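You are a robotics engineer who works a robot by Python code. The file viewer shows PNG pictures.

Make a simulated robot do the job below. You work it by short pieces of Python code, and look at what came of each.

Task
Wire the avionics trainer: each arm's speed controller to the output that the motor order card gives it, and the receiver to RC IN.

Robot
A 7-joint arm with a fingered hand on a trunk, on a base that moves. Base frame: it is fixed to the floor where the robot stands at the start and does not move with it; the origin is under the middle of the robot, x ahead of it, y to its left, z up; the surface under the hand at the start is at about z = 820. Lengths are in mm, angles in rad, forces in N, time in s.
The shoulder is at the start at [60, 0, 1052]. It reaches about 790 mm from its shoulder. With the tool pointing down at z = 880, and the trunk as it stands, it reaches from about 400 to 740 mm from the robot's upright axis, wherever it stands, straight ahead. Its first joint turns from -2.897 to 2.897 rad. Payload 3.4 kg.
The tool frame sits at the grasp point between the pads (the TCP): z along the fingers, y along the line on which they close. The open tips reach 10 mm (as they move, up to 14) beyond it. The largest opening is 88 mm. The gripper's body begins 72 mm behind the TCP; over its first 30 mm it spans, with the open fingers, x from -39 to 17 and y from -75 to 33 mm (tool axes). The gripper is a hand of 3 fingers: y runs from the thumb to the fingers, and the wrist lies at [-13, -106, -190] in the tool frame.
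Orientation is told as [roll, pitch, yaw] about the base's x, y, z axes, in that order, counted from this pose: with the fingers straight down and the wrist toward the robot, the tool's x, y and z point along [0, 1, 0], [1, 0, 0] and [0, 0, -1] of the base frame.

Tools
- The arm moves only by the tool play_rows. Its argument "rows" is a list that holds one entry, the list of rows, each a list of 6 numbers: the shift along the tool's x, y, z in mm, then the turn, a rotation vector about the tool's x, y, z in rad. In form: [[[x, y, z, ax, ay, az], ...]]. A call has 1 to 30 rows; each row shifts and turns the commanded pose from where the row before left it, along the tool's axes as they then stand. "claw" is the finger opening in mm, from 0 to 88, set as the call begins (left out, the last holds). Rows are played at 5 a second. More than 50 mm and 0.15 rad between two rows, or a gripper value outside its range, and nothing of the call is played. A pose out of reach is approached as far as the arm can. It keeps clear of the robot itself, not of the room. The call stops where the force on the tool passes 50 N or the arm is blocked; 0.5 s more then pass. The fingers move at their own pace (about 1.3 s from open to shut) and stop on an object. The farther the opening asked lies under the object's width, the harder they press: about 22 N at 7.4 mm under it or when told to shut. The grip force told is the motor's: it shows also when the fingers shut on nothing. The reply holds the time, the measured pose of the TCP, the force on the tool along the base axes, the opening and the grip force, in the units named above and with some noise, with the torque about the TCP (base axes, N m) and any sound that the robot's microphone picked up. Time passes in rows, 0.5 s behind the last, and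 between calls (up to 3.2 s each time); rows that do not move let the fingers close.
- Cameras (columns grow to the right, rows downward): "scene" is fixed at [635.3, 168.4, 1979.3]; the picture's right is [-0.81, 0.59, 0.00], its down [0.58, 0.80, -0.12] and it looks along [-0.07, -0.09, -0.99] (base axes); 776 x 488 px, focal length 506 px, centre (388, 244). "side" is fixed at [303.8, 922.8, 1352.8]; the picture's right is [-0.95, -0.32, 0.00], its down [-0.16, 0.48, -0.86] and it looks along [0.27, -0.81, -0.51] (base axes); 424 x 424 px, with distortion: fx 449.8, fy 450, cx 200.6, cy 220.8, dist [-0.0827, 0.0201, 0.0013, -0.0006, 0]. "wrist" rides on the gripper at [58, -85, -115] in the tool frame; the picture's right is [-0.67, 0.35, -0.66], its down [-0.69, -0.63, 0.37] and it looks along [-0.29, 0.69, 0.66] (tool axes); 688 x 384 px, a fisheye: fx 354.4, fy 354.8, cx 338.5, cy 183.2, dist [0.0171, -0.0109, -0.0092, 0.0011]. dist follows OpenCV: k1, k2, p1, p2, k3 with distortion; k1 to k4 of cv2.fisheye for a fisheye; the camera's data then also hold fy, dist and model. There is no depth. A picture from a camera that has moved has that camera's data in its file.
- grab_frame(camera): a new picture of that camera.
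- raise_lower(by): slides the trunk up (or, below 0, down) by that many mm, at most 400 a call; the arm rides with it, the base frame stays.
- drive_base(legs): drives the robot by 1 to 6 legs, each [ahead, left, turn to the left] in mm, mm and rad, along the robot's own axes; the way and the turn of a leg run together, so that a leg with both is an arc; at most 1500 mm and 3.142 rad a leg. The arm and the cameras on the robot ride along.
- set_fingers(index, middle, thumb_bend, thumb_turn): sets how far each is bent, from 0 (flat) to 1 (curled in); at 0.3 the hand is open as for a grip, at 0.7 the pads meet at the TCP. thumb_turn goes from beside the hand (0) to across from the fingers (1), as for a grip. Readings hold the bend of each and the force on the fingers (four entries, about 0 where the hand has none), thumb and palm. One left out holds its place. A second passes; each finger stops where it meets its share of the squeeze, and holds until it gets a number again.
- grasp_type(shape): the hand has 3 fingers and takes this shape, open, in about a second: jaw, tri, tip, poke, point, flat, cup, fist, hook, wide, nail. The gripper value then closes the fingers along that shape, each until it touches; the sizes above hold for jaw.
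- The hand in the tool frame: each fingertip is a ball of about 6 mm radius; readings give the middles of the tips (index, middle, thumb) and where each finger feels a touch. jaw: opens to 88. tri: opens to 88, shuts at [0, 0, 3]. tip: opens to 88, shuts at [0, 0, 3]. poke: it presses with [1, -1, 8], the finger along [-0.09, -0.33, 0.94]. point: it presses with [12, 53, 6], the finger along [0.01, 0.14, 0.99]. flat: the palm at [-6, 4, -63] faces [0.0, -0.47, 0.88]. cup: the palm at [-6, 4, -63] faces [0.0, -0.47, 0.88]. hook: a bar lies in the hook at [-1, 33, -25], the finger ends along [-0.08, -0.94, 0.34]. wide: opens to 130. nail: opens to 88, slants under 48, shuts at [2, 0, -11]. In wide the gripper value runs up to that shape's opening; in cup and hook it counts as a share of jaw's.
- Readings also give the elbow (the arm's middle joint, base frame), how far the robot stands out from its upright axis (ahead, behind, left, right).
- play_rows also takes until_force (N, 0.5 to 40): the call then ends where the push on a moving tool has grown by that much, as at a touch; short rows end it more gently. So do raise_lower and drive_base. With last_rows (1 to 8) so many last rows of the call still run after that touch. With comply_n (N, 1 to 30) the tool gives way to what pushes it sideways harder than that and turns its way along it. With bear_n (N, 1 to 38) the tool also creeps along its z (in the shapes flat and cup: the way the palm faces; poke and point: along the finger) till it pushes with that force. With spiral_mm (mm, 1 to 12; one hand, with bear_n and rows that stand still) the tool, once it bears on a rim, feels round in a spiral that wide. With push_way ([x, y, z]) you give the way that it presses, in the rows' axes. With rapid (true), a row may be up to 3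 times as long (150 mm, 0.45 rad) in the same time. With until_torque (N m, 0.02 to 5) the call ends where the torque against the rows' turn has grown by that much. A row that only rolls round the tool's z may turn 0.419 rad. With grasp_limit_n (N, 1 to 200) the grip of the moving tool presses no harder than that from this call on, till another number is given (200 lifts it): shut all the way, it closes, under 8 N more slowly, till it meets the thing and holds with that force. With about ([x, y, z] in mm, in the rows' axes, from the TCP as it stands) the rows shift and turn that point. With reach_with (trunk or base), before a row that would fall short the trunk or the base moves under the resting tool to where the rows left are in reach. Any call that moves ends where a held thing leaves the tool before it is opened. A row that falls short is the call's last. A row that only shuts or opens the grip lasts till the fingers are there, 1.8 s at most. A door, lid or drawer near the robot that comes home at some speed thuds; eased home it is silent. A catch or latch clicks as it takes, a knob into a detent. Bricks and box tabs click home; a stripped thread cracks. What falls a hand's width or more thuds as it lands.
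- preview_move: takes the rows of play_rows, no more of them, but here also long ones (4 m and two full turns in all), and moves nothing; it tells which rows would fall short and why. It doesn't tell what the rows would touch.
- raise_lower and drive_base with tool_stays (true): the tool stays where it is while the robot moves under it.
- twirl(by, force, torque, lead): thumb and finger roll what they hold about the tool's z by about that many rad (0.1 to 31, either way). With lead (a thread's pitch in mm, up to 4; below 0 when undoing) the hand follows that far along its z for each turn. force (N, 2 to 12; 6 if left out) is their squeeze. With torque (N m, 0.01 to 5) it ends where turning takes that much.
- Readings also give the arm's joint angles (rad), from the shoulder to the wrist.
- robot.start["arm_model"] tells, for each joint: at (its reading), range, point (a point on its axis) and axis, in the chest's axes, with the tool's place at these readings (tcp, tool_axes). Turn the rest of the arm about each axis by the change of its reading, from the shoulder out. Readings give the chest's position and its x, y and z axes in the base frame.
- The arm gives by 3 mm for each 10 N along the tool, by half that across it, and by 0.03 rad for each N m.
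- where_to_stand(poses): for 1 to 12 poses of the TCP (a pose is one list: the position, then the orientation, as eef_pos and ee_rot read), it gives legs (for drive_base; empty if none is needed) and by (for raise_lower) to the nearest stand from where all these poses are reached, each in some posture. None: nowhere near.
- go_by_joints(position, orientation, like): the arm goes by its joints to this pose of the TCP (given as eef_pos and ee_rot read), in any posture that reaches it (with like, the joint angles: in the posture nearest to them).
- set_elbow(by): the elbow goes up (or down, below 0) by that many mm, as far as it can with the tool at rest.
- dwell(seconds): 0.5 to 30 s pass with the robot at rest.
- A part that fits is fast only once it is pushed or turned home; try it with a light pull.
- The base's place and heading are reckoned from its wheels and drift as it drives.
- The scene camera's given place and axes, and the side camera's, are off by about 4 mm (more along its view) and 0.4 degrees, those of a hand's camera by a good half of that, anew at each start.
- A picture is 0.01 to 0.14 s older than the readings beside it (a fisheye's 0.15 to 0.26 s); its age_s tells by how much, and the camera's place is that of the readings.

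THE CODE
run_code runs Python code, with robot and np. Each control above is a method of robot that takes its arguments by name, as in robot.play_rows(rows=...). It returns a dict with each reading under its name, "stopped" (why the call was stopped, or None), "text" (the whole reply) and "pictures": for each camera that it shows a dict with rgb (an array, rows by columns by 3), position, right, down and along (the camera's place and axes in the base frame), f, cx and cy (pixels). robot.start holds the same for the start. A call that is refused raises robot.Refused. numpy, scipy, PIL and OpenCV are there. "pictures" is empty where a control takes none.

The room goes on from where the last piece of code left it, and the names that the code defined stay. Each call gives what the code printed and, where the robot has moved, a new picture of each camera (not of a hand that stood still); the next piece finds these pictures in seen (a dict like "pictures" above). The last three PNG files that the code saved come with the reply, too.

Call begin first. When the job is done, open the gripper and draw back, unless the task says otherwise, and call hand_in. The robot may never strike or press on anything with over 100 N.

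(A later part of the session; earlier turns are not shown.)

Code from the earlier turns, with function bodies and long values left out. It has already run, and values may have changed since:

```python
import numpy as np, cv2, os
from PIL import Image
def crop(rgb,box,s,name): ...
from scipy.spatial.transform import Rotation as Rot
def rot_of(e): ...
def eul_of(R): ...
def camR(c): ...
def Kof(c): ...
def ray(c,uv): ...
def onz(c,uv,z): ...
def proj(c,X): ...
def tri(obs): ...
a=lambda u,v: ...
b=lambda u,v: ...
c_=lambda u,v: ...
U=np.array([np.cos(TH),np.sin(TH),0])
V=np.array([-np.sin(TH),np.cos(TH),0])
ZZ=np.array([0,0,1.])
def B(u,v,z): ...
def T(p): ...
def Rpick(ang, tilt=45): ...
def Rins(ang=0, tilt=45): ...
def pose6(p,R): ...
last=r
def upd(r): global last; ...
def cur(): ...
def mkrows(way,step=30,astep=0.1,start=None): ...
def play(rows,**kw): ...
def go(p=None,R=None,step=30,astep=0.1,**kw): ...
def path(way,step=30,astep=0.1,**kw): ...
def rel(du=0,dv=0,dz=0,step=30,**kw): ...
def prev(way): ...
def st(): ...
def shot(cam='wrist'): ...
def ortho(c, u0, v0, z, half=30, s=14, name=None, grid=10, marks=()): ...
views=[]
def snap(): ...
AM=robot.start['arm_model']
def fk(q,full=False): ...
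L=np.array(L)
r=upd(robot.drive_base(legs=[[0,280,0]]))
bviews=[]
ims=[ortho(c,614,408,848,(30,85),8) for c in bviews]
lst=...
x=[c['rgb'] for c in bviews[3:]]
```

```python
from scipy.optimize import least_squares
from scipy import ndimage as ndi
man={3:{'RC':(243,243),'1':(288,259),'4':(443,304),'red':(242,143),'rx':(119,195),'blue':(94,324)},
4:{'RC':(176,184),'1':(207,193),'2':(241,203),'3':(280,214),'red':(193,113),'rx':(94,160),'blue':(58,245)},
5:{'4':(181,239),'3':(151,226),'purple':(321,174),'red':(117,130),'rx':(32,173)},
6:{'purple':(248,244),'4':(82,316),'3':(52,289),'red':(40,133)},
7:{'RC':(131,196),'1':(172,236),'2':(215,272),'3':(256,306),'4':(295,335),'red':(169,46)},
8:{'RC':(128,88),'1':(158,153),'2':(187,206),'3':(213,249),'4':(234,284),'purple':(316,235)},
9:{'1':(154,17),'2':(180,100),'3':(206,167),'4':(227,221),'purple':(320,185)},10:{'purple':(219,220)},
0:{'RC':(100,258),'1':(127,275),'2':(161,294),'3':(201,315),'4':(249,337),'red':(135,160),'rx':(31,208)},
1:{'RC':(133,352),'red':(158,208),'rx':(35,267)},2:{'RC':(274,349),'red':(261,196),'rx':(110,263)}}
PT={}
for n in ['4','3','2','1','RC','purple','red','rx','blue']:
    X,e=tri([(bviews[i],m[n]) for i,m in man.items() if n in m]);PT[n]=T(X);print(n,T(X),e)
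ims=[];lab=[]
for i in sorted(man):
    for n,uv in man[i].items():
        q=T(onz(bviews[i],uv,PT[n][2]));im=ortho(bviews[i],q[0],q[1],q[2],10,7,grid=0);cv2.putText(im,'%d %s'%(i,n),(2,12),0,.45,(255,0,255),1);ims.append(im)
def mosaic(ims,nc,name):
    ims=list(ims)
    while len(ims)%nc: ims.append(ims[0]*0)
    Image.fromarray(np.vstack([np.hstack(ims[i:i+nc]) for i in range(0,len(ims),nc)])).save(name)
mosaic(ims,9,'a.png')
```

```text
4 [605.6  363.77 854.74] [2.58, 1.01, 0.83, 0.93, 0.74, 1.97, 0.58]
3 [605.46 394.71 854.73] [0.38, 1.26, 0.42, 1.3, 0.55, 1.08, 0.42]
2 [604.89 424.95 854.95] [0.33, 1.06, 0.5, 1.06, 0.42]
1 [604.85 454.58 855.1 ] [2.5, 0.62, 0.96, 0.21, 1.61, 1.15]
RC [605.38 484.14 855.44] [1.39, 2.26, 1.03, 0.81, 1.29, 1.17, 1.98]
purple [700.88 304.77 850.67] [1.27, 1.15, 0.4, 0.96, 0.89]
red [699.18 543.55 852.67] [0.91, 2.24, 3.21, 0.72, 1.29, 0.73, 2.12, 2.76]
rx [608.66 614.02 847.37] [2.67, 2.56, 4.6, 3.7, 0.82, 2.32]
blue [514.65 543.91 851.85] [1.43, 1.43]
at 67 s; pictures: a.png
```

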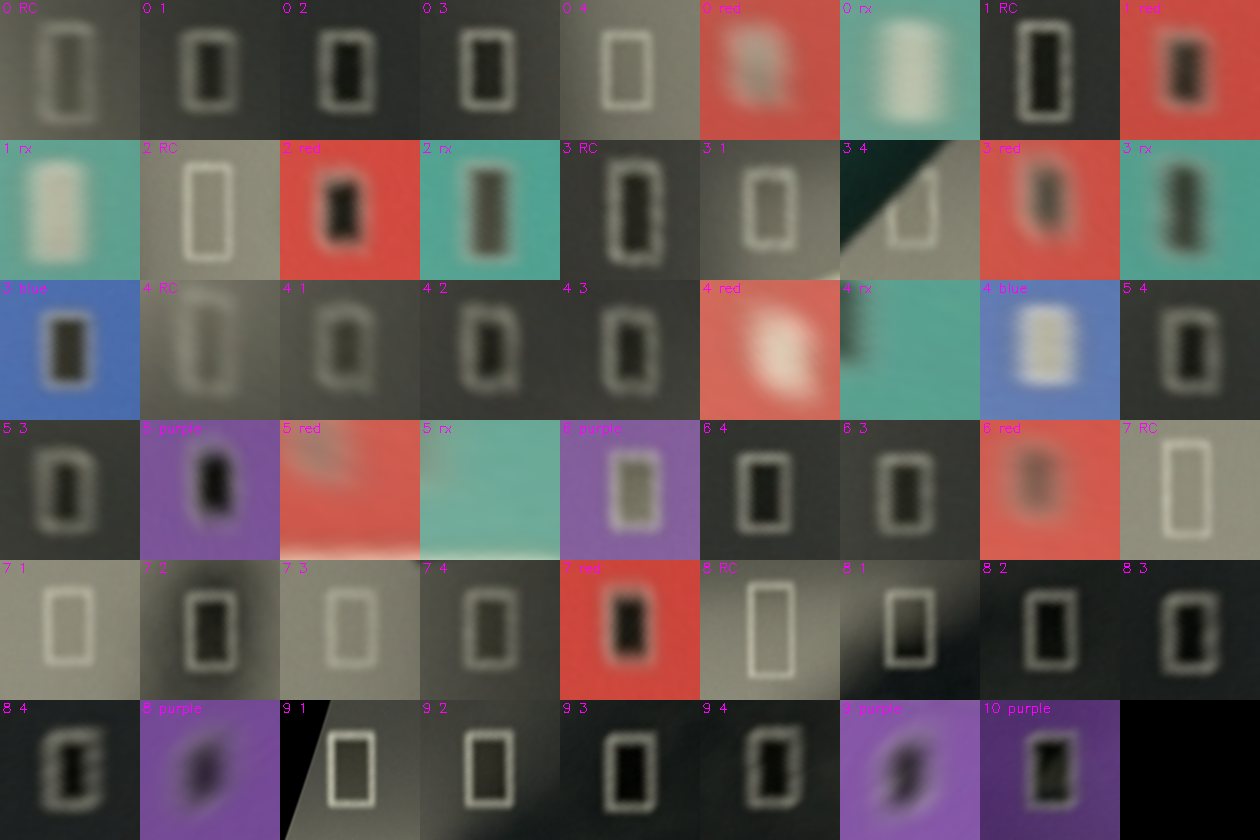

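```python
def portfit(c,q,big=False,rng=4,s=8,ang=0):
    im=ortho(c,q[0],q[1],q[2],10+rng,s,grid=0).astype(np.float32)
    g=im.min(2); g=ndi.gaussian_filter(g,1.5)-ndi.gaussian_filter(g,10)
    n=20*s; x=(np.arange(n)+.5)/s-10; hu,hv=(6.6,3.0) if big else (5.0,3.0)
    A,Bv=np.meshgrid(x,x,indexing='ij'); d=np.maximum(np.abs(A)-hu,np.abs(Bv)-hv)
    t=(np.abs(d)<0.4).astype(np.float32); t=ndi.gaussian_filter(t,4); t=t-ndi.gaussian_filter(t,10)
    m=cv2.matchTemplate(g,t,cv2.TM_CCOEFF_NORMED); i,j=np.unravel_index(m.argmax(),m.shape)
    def sub(a,b,c): return 0.5*(a-c)/(a-2*b+c)
    di=sub(*m[i-1:i+2,j]) if 0<i<m.shape[0]-1 else 0; dj=sub(*m[i,j-1:j+2]) if 0<j<m.shape[1]-1 else 0
    X=np.array([q[0]+rng-(i+di)/s,q[1]+rng-(j+dj)/s,q[2]])
    return X,float(m.max())
OB=[]
for i in sorted(man):
    for n,uv in man[i].items():
        q=T(onz(bviews[i],uv,PT[n][2]));X,sc=portfit(bviews[i],q,n in('RC','rx'),rng=2)
        ok=sc>0.5 and (i,n) not in [(4,'rx'),(5,'rx'),(5,'red'),(3,'4')]
        if ok: OB.append((i,n,proj(bviews[i],B(*X))))
        print(i,n,round(sc,2),(X-q)[:2],ok,end=' | ')
names=sorted({n for _,n,_ in OB if sum(m==n for _,m,_ in OB)>1}); OB=[o for o in OB if o[1] in names]
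CT0=np.array([60,-84.4,-114.4]); CR0=Rot.from_matrix([c['tcp'][1].T@camR(c) for c in views]).mean().as_matrix()
def withpose(c,p,R):
    d=dict(c);d.update(position=p,right=R[:,0],down=R[:,1],along=R[:,2]);return d
def toolpose(c):
    # mean of the arm reading and the camera's own data
    p,R=c['tcp'];R2=camR(c)@CR0.T; Rm=Rot.from_matrix([R,R2]).mean().as_matrix()
    return (p+np.array(c['position'])-Rm@CT0)/2,Rm
tp=[toolpose(c) for c in bviews]
def res(x,pr=False):
    ct=CT0+x[:3];cr=CR0@Rot.from_rotvec(x[3:6]/1000).as_matrix();Xs=x[6:6+3*len(names)].reshape(-1,3);dv=x[6+3*len(names):].reshape(-1,6)
    out=[]
    for i,n,uv in OB:
        p,R=tp[i];R=Rot.from_rotvec(dv[i,3:]/1000).as_matrix()@R;p=p+dv[i,:3]
        out+=list((proj(withpose(bviews[i],p+R@ct,R@cr),B(*Xs[names.index(n)]))-uv)/0.3)
    if pr: print('rms px',np.sqrt(np.mean(np.square(out)))*0.3)
    return np.r_[out,x[:3]/2.5,x[3:6]/5,(dv[:,:3]/0.6).ravel(),(dv[:,3:]/1.2).ravel()]
x0=np.r_[np.zeros(6),np.ravel([PT[n] for n in names]),np.zeros(6*len(bviews))]
so=least_squares(res,x0);x=so.x;res(x,True);sd=np.sqrt(np.diag(np.linalg.inv(so.jac.T@so.jac)))
print('mount',CT0+x[:3],x[3:6],sd[:6]);print(dict(zip(names,x[6:6+3*len(names)].reshape(-1,3))));print(x[6+3*len(names):].reshape(-1,6))
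print([ (c['tcp'][1].T@(c['position']-c['tcp'][0])) for c in bviews])
```

```text
0 RC 0.76 [-0.51  0.36] True | 0 1 0.82 [-0.16  0.02] True | 0 2 0.87 [-0.25  0.39] True | 0 3 0.92 [-0.01  0.31] True | 0 4 0.96 [-0.09  0.43] True | 0 red 0.35 [0.51 1.72] False | 0 rx 0.45 [-0.27 -0.29] False | 1 RC 0.91 [-0.25  0.74] True | 1 red 0.66 [-0.15  0.52] True | 1 rx 0.63 [-0.34  1.77] True | 2 RC 0.96 [-0.32  0.23] True | 2 red 0.68 [-0.21  1.05] True | 2 rx 0.71 [-0.28  0.16] True | 3 RC 0.84 [-0.37 -0.8 ] True | 3 1 0.9 [ 0.13 -0.01] True | 3 4 0.4 [ 0.16 -0.38] False | 3 red 0.55 [1.77 0.44] True | 3 rx 0.5 [0.16 0.77] False | 3 blue 0.81 [-0.03  0.26] True | 4 RC 0.66 [0.99 0.35] True | 4 1 0.72 [0.36 0.65] True | 4 2 0.74 [0.13 0.04] True | 4 3 0.79 [-0.25 -0.1 ] True | 4 red 0.16 [ 0.18 -1.41] False | 4 rx 0.06 [-1.12  2.  ] False | 4 blue 0.59 [0.7  0.43] True | 5 4 0.78 [-0.24 -0.16] True | 5 3 0.74 [-0.26  0.64] True | 5 purple 0.57 [ 0.9  -0.65] True | 5 red 0.08 [ 0.32 -1.88] False | 5 rx 0.09 [ 2.   -0.29] False | 6 purple 0.9 [-0.13 -0.75] True | 6 4 0.91 [-0.46  0.77] True | 6 3 0.86 [-0.63  0.61] True | 6 red 0.51 [1.38 2.  ] True | 7 RC 0.95 [0.11 0.39] True | 7 1 0.97 [0.5  0.16] True | 7 2 0.94 [-0.21 -0.15] True | 7 3 0.92 [ 0.17 -0.24] True | 7 4 0.89 [ 0.08 -0.09] True | 7 red 0.76 [0.57 0.1 ] True | 8 RC 0.93 [-0.1 -0.2] True | 8 1 0.96 [ 0.21 -0.01] True | 8 2 0.93 [-0.09 -0.14] True | 8 3 0.85 [-0.54 -0.03] True | 8 4 0.75 [-0.03 -0.33] True | 8 purple 0.37 [-0.34  0.88] False | 9 1 0.85 [ 0.07 -0.21] True | 9 2 0.98 [0.11 0.11] True | 9 3 0.94 [-0.41 -0.07] True | 9 4 0.87 [ 0.28 -0.56] True | 9 purple 0.41 [-0.74  0.46] False | 10 purple 0.86 [-0.14 -0.27] True | rms px 0.04264675073117423
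mount [  57.01  -84.39 -113.14] [-2.75  1.13  3.42] [0.71 2.5  0.52 2.3  2.63 2.48]
{'1': array([604.74, 451.26, 854.85]), '2': array([604.68, 421.24, 854.84]), '3': array([604.61, 391.21, 854.82]), '4': array([604.53, 361.18, 854.81]), 'RC': array([604.8 , 481.25, 854.84]), 'blue': array([515.8 , 540.97, 851.34]), 'purple': array([699.82, 301.27, 850.15]), 'red': array([700.16, 541.44, 850.73]), 'rx': array([608.06, 606.28, 851.21])}
[[-0.05 -0.79 -0.65 -0.47 -0.02  0.09]
 [-0.18  0.12  0.1   0.05 -0.02  0.12]
 [-0.58  0.53 -0.27  0.04  0.22 -0.1 ]
 [ 0.16  0.16  0.36  0.18 -0.29 -0.31]
 [ 0.45 -0.4   0.26  0.   -0.14 -0.2 ]
 [ 0.2   0.19  0.07  0.11 -0.01 -0.  ]
 [-0.31  0.18 -0.05 -0.01  0.24  0.01]
 [ 0.38  0.22 -0.06  0.01 -0.06  0.37]
 [-0.58  0.12  0.02  0.13  0.12 -0.34]
 [ 0.06 -0.26 -0.11  0.03 -0.03 -0.09]
 [ 0.43 -0.07  0.33  0.01 -0.07 -0.02]]
[array([  58.41,  -85.99, -113.32]), array([  59.2 ,  -83.8 , -112.51]), array([  58.81,  -83.77, -112.16]), array([  59.67,  -84.29, -116.19]), array([  59.11,  -86.73, -112.97]), array([  59.9 ,  -83.41, -114.01]), array([  61.14,  -83.93, -112.54]), array([  59.8 ,  -85.23, -115.16]), array([  58.86,  -83.77, -115.84]), array([  60.6 ,  -84.69, -115.74]), array([  58.1 ,  -83.94, -116.98])]
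at 67 s; pictures: none, as the robot has not moved
```

```python
CT=CT0+x[:3];CR=CR0@Rot.from_rotvec(x[3:6]/1000).as_matrix()
PT=dict(zip(names,x[6:6+3*len(names)].reshape(-1,3)))
def fix(c):
    p,R=toolpose(c);d=withpose(c,p+R@CT,R@CR);d['tool']=(p,R);return d
def intool(c): return withpose(c,CT,CR)
def snap(w=0.5):
    if w: upd(robot.dwell(seconds=w))
    c=shot(); c['tcp']=cur(); c['rd']=last; c=fix(c); views.append(c); return c
DO=np.array([24,14,9,6.5,8.4,3.0])
def boxes(d): return [(np.array([-d[0]/2,0,0]),np.array([d[0],d[1],d[2]])/2),(np.array([d[3]/2,0,0]),np.array([d[3],d[4],d[5]])/2)]
def edgepts(n=(12,7,4,4,4,2)):
    E=[]
    for b in range(2):
        for ax in range(3):
            o=[k for k in range(3) if k!=ax];m=n[b*3+ax]
            for s1 in(-1,1):
                for s2 in(-1,1):
                    for t in (np.arange(m)+1)/(m+1)*2-1:
                        v=np.zeros(3);v[ax]=t;v[o[0]]=s1;v[o[1]]=s2
                        if b==1 and v[0]==-1: continue
                        E.append((b,ax,v))
    return np.array([e[0] for e in E]),np.array([e[1] for e in E]),np.array([e[2] for e in E])
Eb,Ea,Ev=edgepts()
def mpts(d):
    bx=boxes(d);C=np.array([b[0] for b in bx]);H=np.array([b[1] for b in bx]);return C[Eb]+H[Eb]*Ev
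def visible(d,o):
    X=mpts(d);D=o-X;D/=np.linalg.norm(D,axis=1)[:,None];ok=np.ones(len(X),bool)
    for C,H in boxes(d):
        H=H-0.03;t1=(C-H-X)/D;t2=(C+H-X)/D;tn=np.minimum(t1,t2).max(1);tf=np.maximum(t1,t2).min(1)
        ok&=~((tf>tn)&(tf>0))
    return ok
def measure(c,p,R,d,rng,mask=None):
    X=mpts(d)@R.T+p;vis=visible(d,R.T@(c['position']-p));uv=proj(c,X);t=proj(c,X+R.T[Ea]*0.3)-uv;t/=np.linalg.norm(t,axis=1)[:,None]+1e-9;n=np.c_[-t[:,1],t[:,0]]
    s=np.arange(-rng-.5,rng+.51,.25);im=(c['rgb'].astype(np.float32)/255)**1.0
    pr=0
    for k in(-.7,0,.7):
        g=(uv[:,None]+n[:,None]*s[None,:,None]+k*t[:,None]).astype(np.float32)
        pr=pr+np.stack([ndi.map_coordinates(im[...,j],[g[...,1],g[...,0]],order=3,mode='nearest') for j in range(3)],-1)/3
    G=np.linalg.norm(pr[:,4:]-pr[:,:-4],axis=2);ss=s[2:-2]
    j=(G*np.exp(-.5*(ss/(rng*1.2))**2)).argmax(1);ar=np.arange(len(j))
    for _ in range(3):
        j=np.clip(j,1,len(ss)-2);j=j+np.stack([G[ar,j-1],G[ar,j],G[ar,j+1]],1).argmax(1)-1
    ok=vis&(j>0)&(j<len(ss)-1);j=np.clip(j,1,len(ss)-2)
    a_,b_,c2=G[ar,j-1],G[ar,j],G[ar,j+1];off=ss[j]+.25*np.clip(.5*(a_-c2)/(a_-2*b_+c2-1e-9),-1,1)
    ok&=(b_>0.05)&(uv[:,0]>3)&(uv[:,0]<684)&(uv[:,1]>3)&(uv[:,1]<380)
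    if mask is not None: ok&=~mask[np.clip(uv[:,1].round().astype(int),0,383),np.clip(uv[:,0].round().astype(int),0,687)]
    return uv+n*off[:,None],n,ok
def overlay(c,p,R,d,half=45,s=7,M=None):
    u0=proj(c,p+R@np.array([-8,0,0.]));A=np.array([[s,0,(half-u0[0])*s],[0,s,(half-u0[1])*s]])
    im=cv2.warpAffine(c['rgb'],A,(2*half*s,2*half*s),flags=cv2.INTER_CUBIC)
    uv=proj(c,mpts(d)@R.T+p);vis=visible(d,R.T@(c['position']-p))
    for i in np.where(vis)[0]:
        cv2.circle(im,tuple(int(round(k)) for k in uv[i]*s+A[:,2]),2,(0,255,0) if M is None or M[2][i] else (255,0,255),-1)
    return im
def Rflat(ang):
    a=np.radians(ang);d=np.cos(a)*U+np.sin(a)*V;return np.array([d,np.cross(ZZ,d),ZZ]).T
def handmask(c):
    m=np.zeros((384,688),np.uint8)
    cv2.fillPoly(m,[np.array([(274,292),(282,273),(345,272),(360,245),(355,232),(330,230),(318,214),(380,148),(435,110),(520,120),(687,150),(687,383),(540,383),(490,290),(380,335),(300,328)])],1);return m>0
vs=[fix(c) for c in views[:5]];HM=handmask(vs[0])
pl=[np.array([555.5,103,824.5,82.]),np.array([596,99,824.5,82.])]
d=DO.copy();dv=np.zeros((5,3))
for it,rng in enumerate([5,4,3,2,2,1.5,1.5]):
    Ms={(i,k):measure(c,B(*q[:3])+dv[i],Rflat(q[3]),d,rng,HM) for i,c in enumerate(vs) for k,q in enumerate(pl)}
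    def rs(x):
        dd=x[:6];D_=x[14:].reshape(5,3);o=[(dd-DO)/3,D_.ravel()/0.5]
        for (i,k),(uv,n,ok) in Ms.items():
            q=x[6+4*k:10+4*k];e=((proj(vs[i],mpts(dd)@Rflat(q[3]).T+B(*q[:3])+D_[i])-uv)*n).sum(1)[ok];o.append(np.sign(e)*np.sqrt(np.log1p((e/(rng/4))**2)))
        return np.concatenate(o)
    so=least_squares(rs,np.r_[d,pl[0],pl[1],dv.ravel()]);d=so.x[:6];pl=[so.x[6:10],so.x[10:14]];dv=so.x[14:].reshape(5,3)
print(d,pl,dv)
mosaic([overlay(vs[i],B(*q[:3])+dv[i],Rflat(q[3]),d,42,5,Ms[i,k]) for k,q in enumerate(pl) for i in(1,2,4)],3,'a.png')
```

```text
[23.56 13.7  10.38  7.6   8.15  3.18] [array([554.27, 101.6 , 824.8 ,  82.2 ]), array([594.39,  96.08, 824.8 ,  82.24])] [[-0.08 -0.02 -0.28]
 [ 0.74  0.3  -0.07]
 [-0.53  0.26  0.43]
 [-0.26 -1.27 -0.44]
 [ 0.13  0.73  0.35]]
at 67 s; pictures: a.png
```

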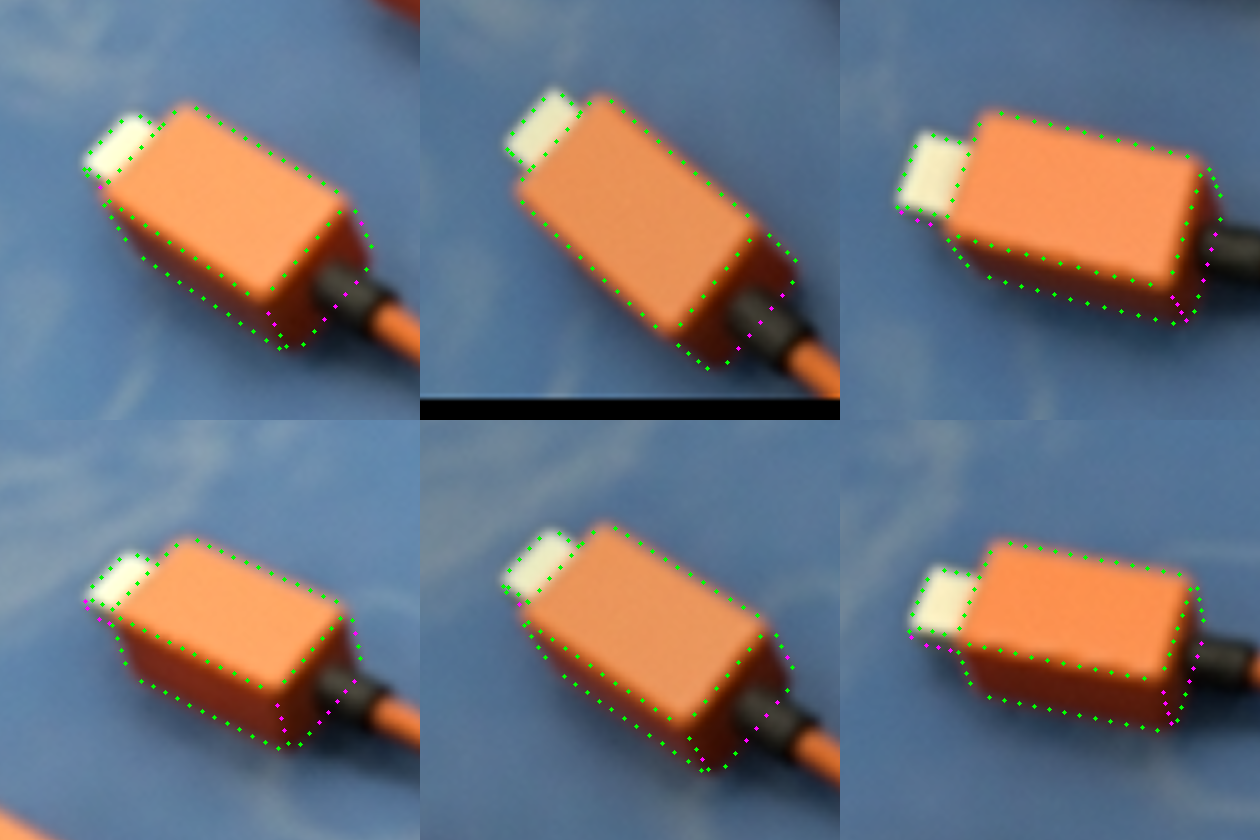

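```python
DO=np.array([23.7,13.8,10.2,7.6,8.15,3.2])
def fitpose(c,p,R,d,sp=(5,5,5),sr=(10,10,10),mask=None,rngs=(6,4,3,2,2,1.5,1.5),extra=None):
    # sp, sr: prior spreads along / about the plug's own axes (mm, deg)
    x=np.zeros(6);sg=np.r_[sp,np.radians(sr)]
    f=lambda x:(p+R@x[:3],R@Rot.from_rotvec(x[3:]).as_matrix())
    for rng in rngs:
        M=measure(c,*f(x),d,rng,mask);uv,n,ok=M
        def rs(x):
            pp,RR=f(x);e=((proj(c,mpts(d)@RR.T+pp)-uv)*n).sum(1)[ok]
            return np.r_[np.sign(e)*np.sqrt(np.log1p((e/(rng/4))**2)),x/sg,extra(pp,RR) if extra else []]
        so=least_squares(rs,x,x_scale=sg);x=so.x
    pp,RR=f(x);e=((proj(c,mpts(d)@RR.T+pp)-uv)*n).sum(1)[ok]
    info=dict(n=int(ok.sum()),inl=int((np.abs(e)<.6).sum()),sd=np.sqrt(np.diag(np.linalg.inv(so.jac.T@so.jac)))*[1,1,1,57.3,57.3,57.3],dx=x*[1,1,1,57.3,57.3,57.3])
    return pp,RR,M,info
def head(d): t=T(d);return float(np.degrees(np.arctan2(t[1],t[0])))
def orangemask(c):
    f=c['rgb'].astype(float)+1
    return (f[...,0]>1.35*f[...,1])&(f[...,0]>1.8*f[...,2])&(f[...,0]>50)
def findplug(c,u,v,ang,z=824.8,d=None,srch=6,roll=0,mask=None):
    d=DO if d is None else d;best=None;mask=HM if mask is None else mask
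    Rr=Rot.from_euler('x',roll,degrees=True).as_matrix()
    for du in(-srch,0,srch) if srch else(0,):
        for dv in(-srch,0,srch) if srch else(0,):
            o=fitpose(c,B(u+du*.6,v+dv*.6,z),Rflat(ang)@Rr,d,(6,6,.1) if roll==0 else (6,.1,6),(.5,.5,10) if roll==0 else(.5,10,.5),mask)
            if best is None or o[3]['inl']>best[3]['inl']: best=o
    print('plug front',T(best[0]),'head %.1f'%head(best[1][:,0]),best[3]['n'],best[3]['inl']);return best
way=[(B(660,300,960),Rins(-90,70)),(B(600,220,960),Rpick(90,20)),(B(560,90,920),Rpick(82,50)),(B(550,60,850),Rpick(82,50))]
print(prev(way));path(way);st()
c=snap();o=findplug(c,552,105,82);mosaic([overlay(c,o[0],o[1],DO,M=o[2])],1,'a.png')
```

```text
every row is in reach
fingertips at the last pose, as now bent (base frame): [[572.0, -61.0, 850.0], [535.0, -89.0, 872.0], [529.0, -46.0, 850.0]]
t 72.1 TCP(uvz) [550.08  60.8  852.2 ] zax [ 0.11  0.76 -0.64] yax [ 0.99 -0.14 -0.  ] F [-0.29 -0.06 -0.3 ] w 29.8 g 0.1
   q [-1.447, -1.48, -1.936, 1.487, -0.288, 0.827, -0.464] elbow [ 150.64   28.14 1068.2 ] tips [0.3, 21.5, 3.9] [0.4, -22.8, 3.4]
plug front [553.17 106.91 824.79] head 82.3 63 53
at 73 s; pictures: scene, wrist, side, a.png
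```

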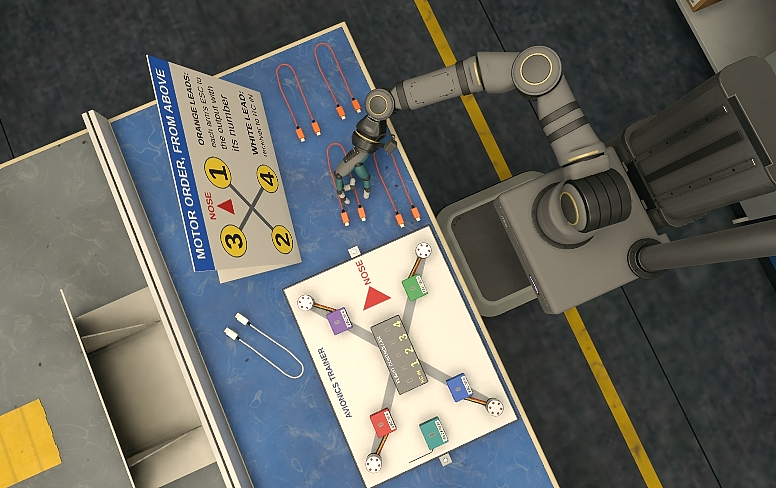

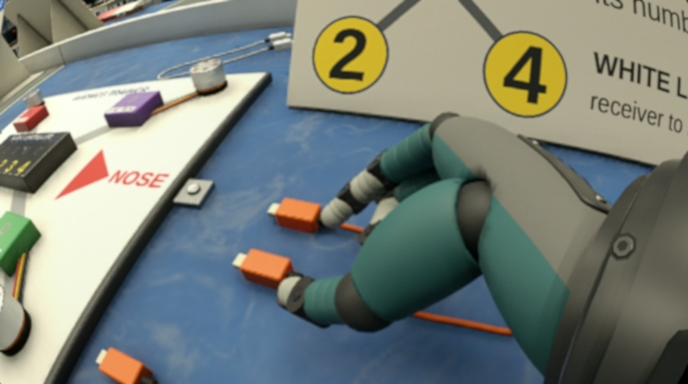

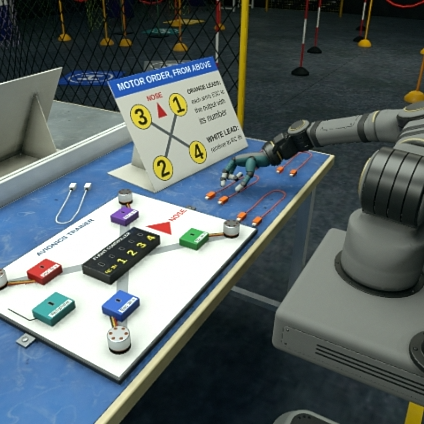

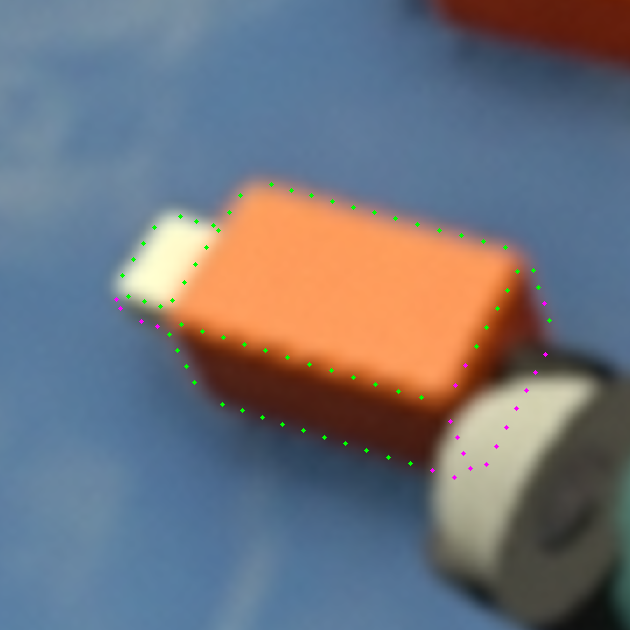

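```python
rel(dz=20)
r=upd(robot.drive_base(legs=[[0,-140,0]],tool_stays=True));st()
go(B(550,65,850),Rpick(82,50))
c=snap();o=findplug(c,553,107,82)
TIP=np.array([0.3,0,2.8])
def pickpose(o,tilt,back=12,zc=826.5):
    R=Rpick(head(o[1][:,0]),tilt);g=o[0]-back*o[1][:,0];g[2]=zc
    return g-R@TIP,R
pg,Rg=pickpose(o,50)
path([(pg+ZZ*22,Rg),(pg+ZZ*6,Rg)],step=12);c=snap();st()
r=go(cur()[0]-ZZ*10,None,step=1,until_force=2);print(r['text']);st()
c=snap();crop(c['rgb'],(230,170,400,340),6,'a.png')
```

```text
t 77.0 TCP(uvz) [548.36  58.29 872.8 ] zax [ 0.11  0.76 -0.64] yax [ 0.99 -0.14  0.  ] F [0.98 0.21 1.1 ] w 29.8 g 0.1
   q [-1.422, -1.276, -1.951, 2.026, -0.182, 0.386, -0.379] elbow [ 142.33 -105.92 1122.6 ] tips [0.3, 21.5, 3.9] [0.4, -22.8, 3.4]
plug front [552.53 105.07 824.78] head 82.4 58 50
t 80.7 TCP(uvz) [550.48  92.57 835.8 ] zax [ 0.1   0.76 -0.64] yax [ 0.99 -0.13  0.  ] F [ 0.13 -0.07 -0.23] w 29.8 g 0.0
   q [-1.492, -1.356, -2.033, 2.059, -0.223, 0.262, -0.415] elbow [ 156.92 -109.16 1097.2 ] tips [0.3, 21.5, 3.9] [0.4, -22.8, 3.4]
STOPPED: stopped in row 8: the force on the tool changed by as much as was asked; the commanded pose now lies on the row's line, as far along as the tool got
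clock: 82.8
eef_pos: [557.2, -27.3, 829.3]
ee_rot: [0.873, -0.003, -0.343]
force: [0.5, -0.6, 1.5]
moment: [0.02, 0.02, 0.03]
gripper_width: 31.8
grasp_force: 0.1
shape: tip
bend: [0.55, 0.93, 0.56, 1.0]
finger forces: [0.4, 0.0, 0.0, 0.1, 0.7, 0.1]
fingertips: [[0.3, 22.2, 3.2], [-7.8, -3.3, -40.5], [1.1, -22.7, 2.6]]
touch: [[-4.0, 23.0, 8.8], -, [-3.9, -23.5, 10.3]]
joint angles: [-1.496, -1.372, -2.042, 2.051, -0.229, 0.258, -0.424]
elbow: [133.5, -142.2, 1095.1]
joints allow a turn about the tool's z of: [3.316, -2.094]
trunk travel left (down, up): [-531.0, 59.0]
robot x, y, heading: [118.5, 128.7, -0.217]
stands out: [501.0, 279.0, 280.0, 323.0]
chest position: [118.4, 126.3, 1057.0]
chest axes: [[0.9773, -0.2119, 0.0005], [0.2119, 0.9773, 0.0001], [-0.0005, 0.0, 1.0]]
stopped in row 8: the force on the tool changed by as much as was asked; the commanded pose now lies on the row's line, as far along as the tool got
t 82.8 TCP(uvz) [550.7   89.14 829.3 ] zax [ 0.1   0.76 -0.64] yax [ 0.99 -0.13  0.  ] F [ 0.61 -0.48  1.5 ] w 31.8 g 0.1
   q [-1.496, -1.372, -2.042, 2.051, -0.229, 0.258, -0.424] elbow [ 160.15 -111.34 1095.1 ] tips [0.3, 22.2, 3.2] [1.1, -22.7, 2.6]
at 83 s; pictures: scene, wrist, side, a.png
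```

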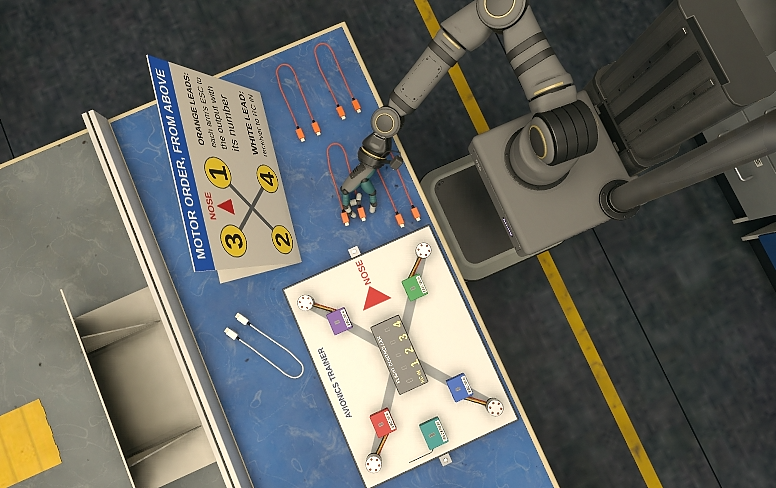

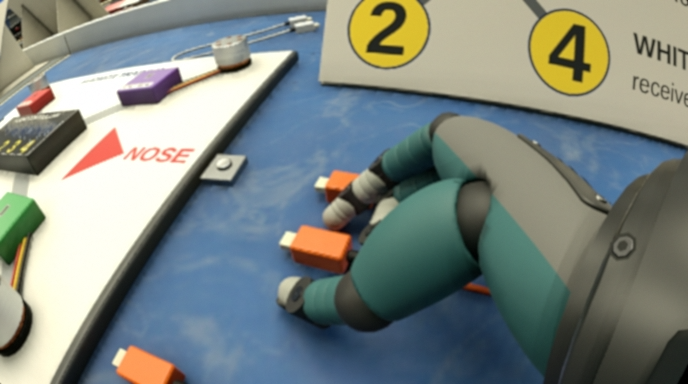

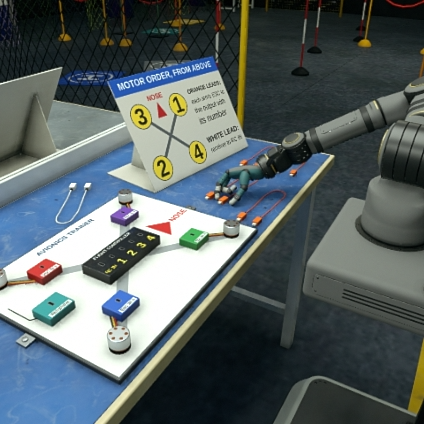

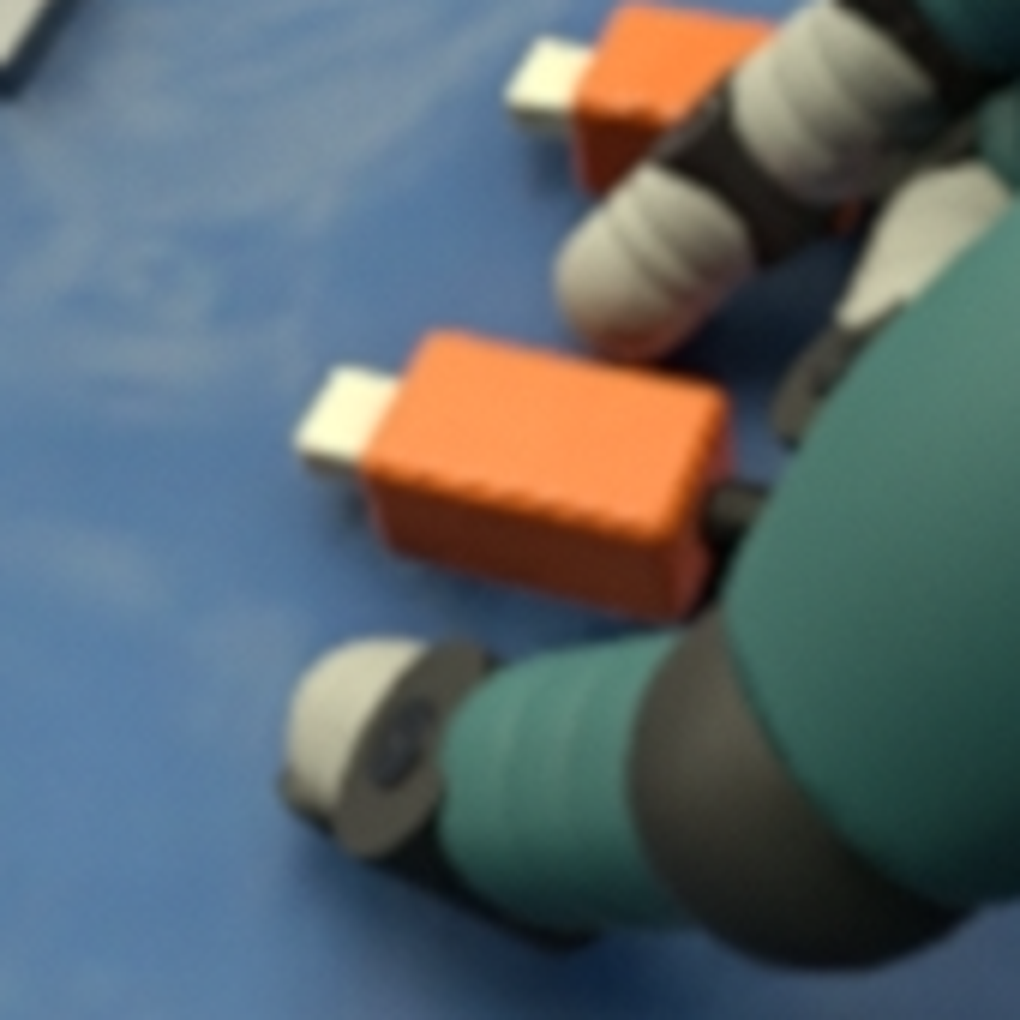

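```python
def inhand(o,c):
    p,R=c['tool'];return R.T@(o[0]-p),R.T@o[1]
o=findplug(c,552.5,105,82.4,srch=0);ph,Rh=inhand(o,c);print(ph,Rh)
r=play([[0]*6]*3,claw=19);c1=snap(0);st()
r=play([[0]*6]*6,claw=0);c2=snap(0);print(r['text'])
rel(dz=12,step=4);c3=snap();print(last['text'])
mosaic([cv2.resize(k['rgb'][180:320,240:400],None,fx=4,fy=4,interpolation=cv2.INTER_CUBIC) for k in(c,c1,c2,c3)],2,'a.png')
```

```text
plug front [555.32 105.24 824.81] head 82.8 70 54
[ 5.56  1.94 13.91] [[ 0.64 -0.01  0.77]
 [-0.01 -1.   -0.01]
 [ 0.77 -0.   -0.64]]
STOPPED: stopped in row 3: the held thing left the tool; the commanded pose is now the measured one
t 84.7 TCP(uvz) [552.36  91.44 830.4 ] zax [ 0.1   0.76 -0.64] yax [ 0.99 -0.13  0.  ] F [0.03 0.05 1.58] w 17.5 g 0.1
   q [-1.499, -1.372, -2.042, 2.049, -0.227, 0.258, -0.422] elbow [ 162.81 -112.3  1095.1 ] tips [-0.1, 15.7, 3.7] [-0.3, -16.5, 2.8]
clock: 86.3
eef_pos: [559.4, -25.2, 829.8]
ee_rot: [0.873, -0.001, -0.343]
force: [1.3, 0.7, 1.3]
mean force: [0.04, -0.06, 1.26]
moment: [0.0, 0.0, -0.01]
gripper_width: 8.4
grasp_force: 9.9
shape: tip
bend: [0.66, 0.98, 0.66, 1.0]
finger forces: [10.7, 0.0, 0.1, 0.1, 11.3, 0.0]
fingertips: [[0.1, 9.8, 3.3], [-7.7, -3.1, -45.6], [1.0, -11.2, 2.5]]
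touch: [[0.7, 6.8, 2.9], -, [1.4, -7.9, 3.3]]
joint angles: [-1.499, -1.372, -2.042, 2.049, -0.229, 0.257, -0.422]
elbow: [135.9, -143.7, 1095.1]
joints allow a turn about the tool's z of: [3.316, -2.094]
trunk travel left (down, up): [-531.0, 59.0]
robot x, y, heading: [118.5, 128.7, -0.217]
stands out: [492.0, 279.0, 280.0, 323.0]
chest position: [118.4, 126.3, 1057.0]
chest axes: [[0.9773, -0.2119, 0.0005], [0.2119, 0.9773, 0.0001], [-0.0005, 0.0, 1.0]]
clock: 87.8
eef_pos: [558.0, -25.0, 841.3]
ee_rot: [0.873, -0.001, -0.343]
force: [0.3, -0.4, -0.5]
mean force: [0.19, 0.16, -0.08]
moment: [0.03, 0.02, -0.02]
gripper_width: 7.3
grasp_force: 9.9
shape: tip
bend: [0.66, 1.0, 0.67, 1.0]
finger forces: [9.7, 0.0, 0.0, 0.0, 9.7, 0.1]
fingertips: [[0.1, 9.8, 3.3], [-6.9, -2.3, -49.5], [-0.5, -12.1, 3.3]]
touch: [[-0.4, 6.1, 2.4], -, [-0.5, -7.6, 2.9]]
joint angles: [-1.491, -1.339, -2.019, 2.066, -0.215, 0.264, -0.403]
elbow: [134.1, -140.2, 1104.9]
trunk travel left (down, up): [-531.0, 59.0]
robot x, y, heading: [118.5, 128.7, -0.217]
stands out: [492.0, 279.0, 280.0, 323.0]
chest position: [118.4, 126.3, 1057.0]
chest axes: [[0.9773, -0.2119, 0.0005], [0.2119, 0.9773, 0.0001], [-0.0005, 0.0, 1.0]]
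at 88 s; pictures: scene, wrist, side, a.png
```

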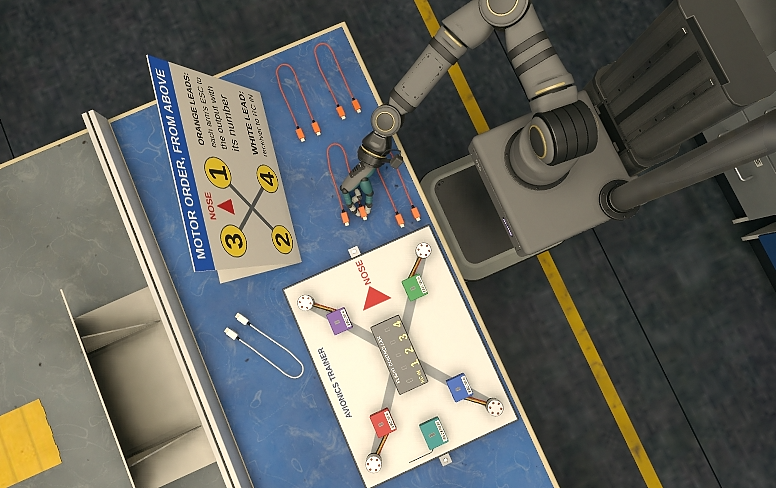

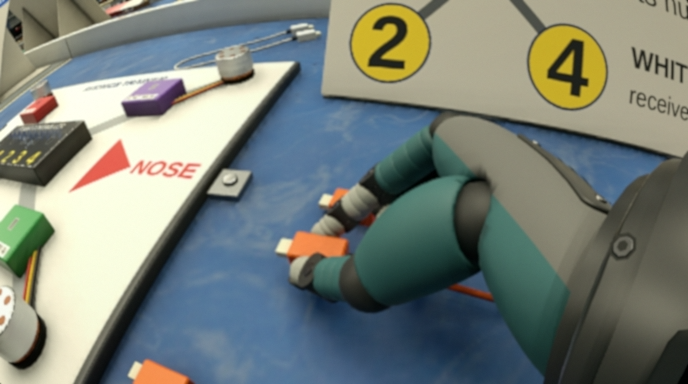

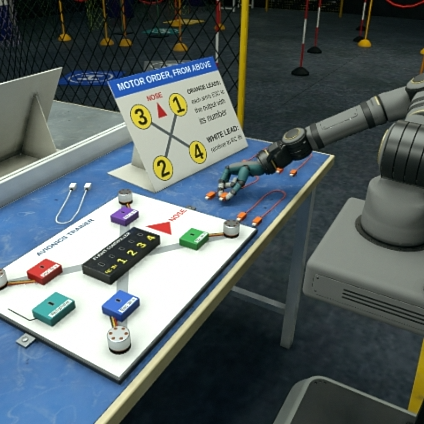

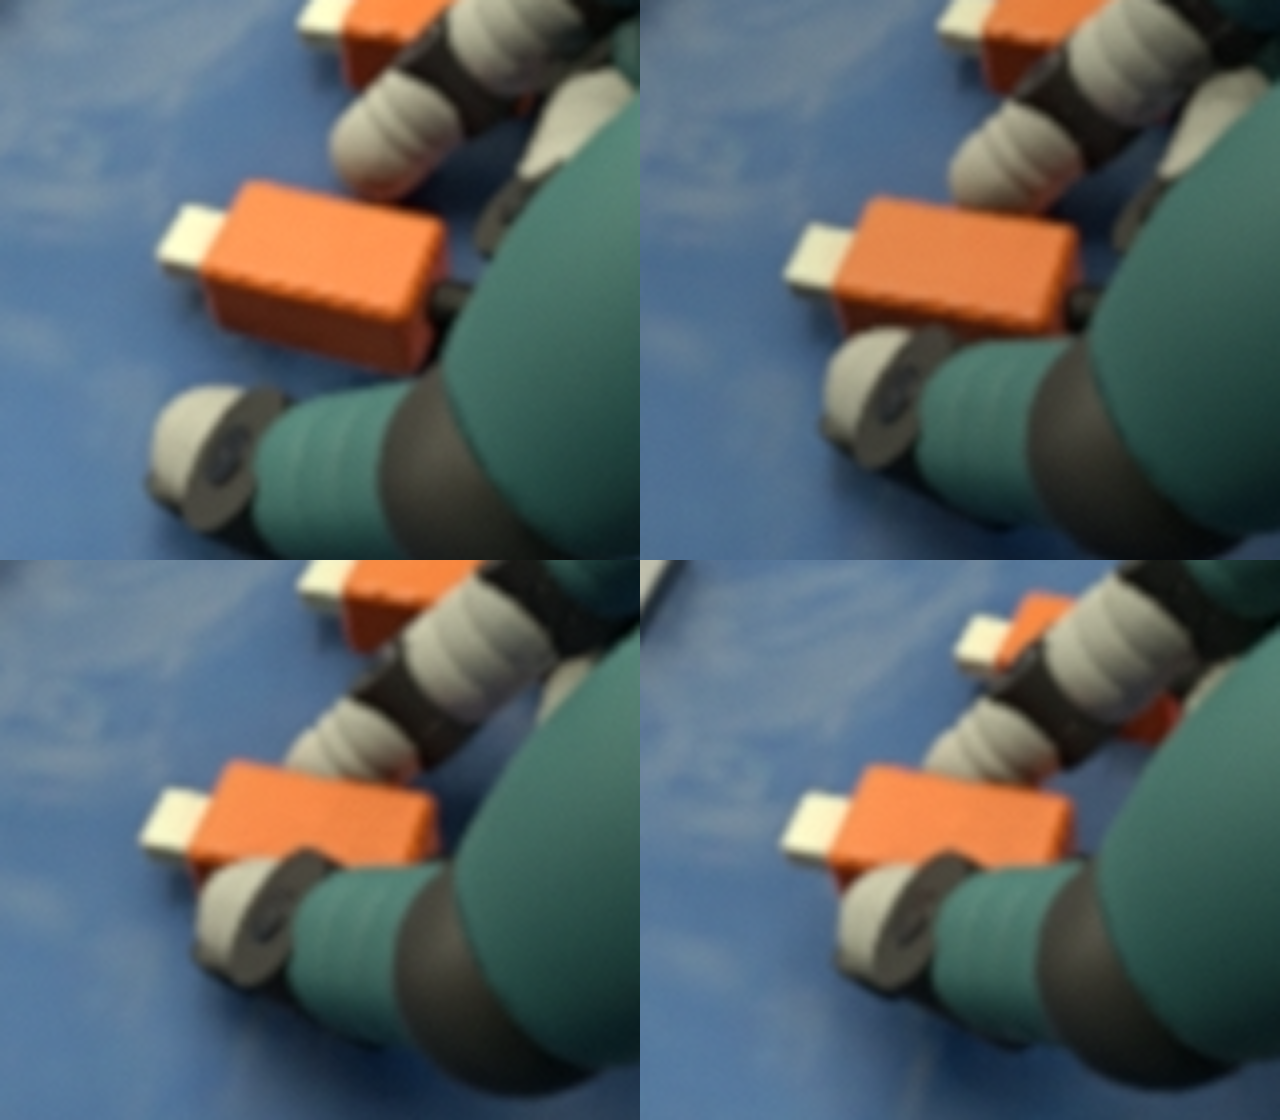

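```python
m=np.zeros((384,688),np.uint8)
cv2.fillPoly(m,[np.array([(287,270),(289,260),(298,254),(316,250),(325,254),(349,253),(356,235),(400,190),(687,150),(687,383),(360,383),(292,290)])],1);HMC=m>0
def fithand(c,p0,R0_,d=None,sp=(2,1,2),sr=(4,6,3),show=None,rngs=(5,4,3,2,2,1.5,1.5)):
    d=DO if d is None else d;ci=intool(c)
    o=fitpose(ci,p0,R0_,d,sp,sr,HMC,rngs)
    print('in hand',o[0],'axis',o[1][:,0],'width',o[1][:,1],'n',o[3]['n'],o[3]['inl'],'dx',o[3]['dx'],'sd',o[3]['sd'])
    if show is not None: show.append(overlay(ci,o[0],o[1],d,40,7,o[2]))
    return o[0],o[1]
ph0=ph.copy();ph0[1]=-0.7;Rh0=Rh.copy();sh=[]
ph,Rh=fithand(c2,ph0,Rh0,show=sh)
ph,Rh=fithand(c3,ph0,Rh0,show=sh)
way=[(cur()[0]+ZZ*60,None),(B(560,120,960),Rpick(90,20)),(B(570,140,1000),Rins(-90,50))]
print(prev(way));path(way,step=20,astep=0.08);c=snap(1.0);st()
ph,Rh=fithand(c,ph,Rh,show=sh);mosaic(sh,3,'a.png')
crop(shot('side')['rgb'],(100,40,380,280),4,'b.png')
```

```text
in hand [ 5.51 -1.2  14.46] axis [ 0.63 -0.04  0.78] width [-0.06 -1.   -0.01] n 44 44 dx [ 0.39  0.49 -0.39 -1.89  0.99  1.9 ] sd [0.23 0.31 0.42 1.19 0.62 0.58]
in hand [ 4.73 -0.6  15.99] axis [ 0.64 -0.07  0.77] width [-0.08 -1.   -0.02] n 44 41 dx [ 1.06 -0.1  -1.97 -2.36 -0.09  3.51] sd [0.22 0.3  0.4  1.03 0.59 0.55]
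every row is in reach
fingertips at the last pose, as now bent (base frame): [[596.0, 15.0, 997.0], [590.0, 46.0, 1042.0], [575.0, 20.0, 997.0]]
t 94.1 TCP(uvz) [569.02 140.99 999.8 ] zax [-0.   -0.64 -0.76] yax [ 1. -0. -0.] F [-0.13  0.26 -0.08] w 8.4 g 9.8
   q [-2.353, -0.265, -1.943, 2.108, -1.419, 1.005, 0.998] elbow [ 229.66  116.19 1304.1 ] tips [0.1, 9.8, 3.3] [0.3, -11.1, 3.1]
in hand [ 4.37  0.17 16.39] axis [ 0.62 -0.02  0.78] width [ 0.01 -1.   -0.03] n 41 34 dx [ 0.02 -0.75 -0.57  4.33  1.37 -2.94] sd [0.25 0.33 0.47 0.97 0.8  0.69]
at 95 s; pictures: scene, wrist, side, a.png, b.png
```

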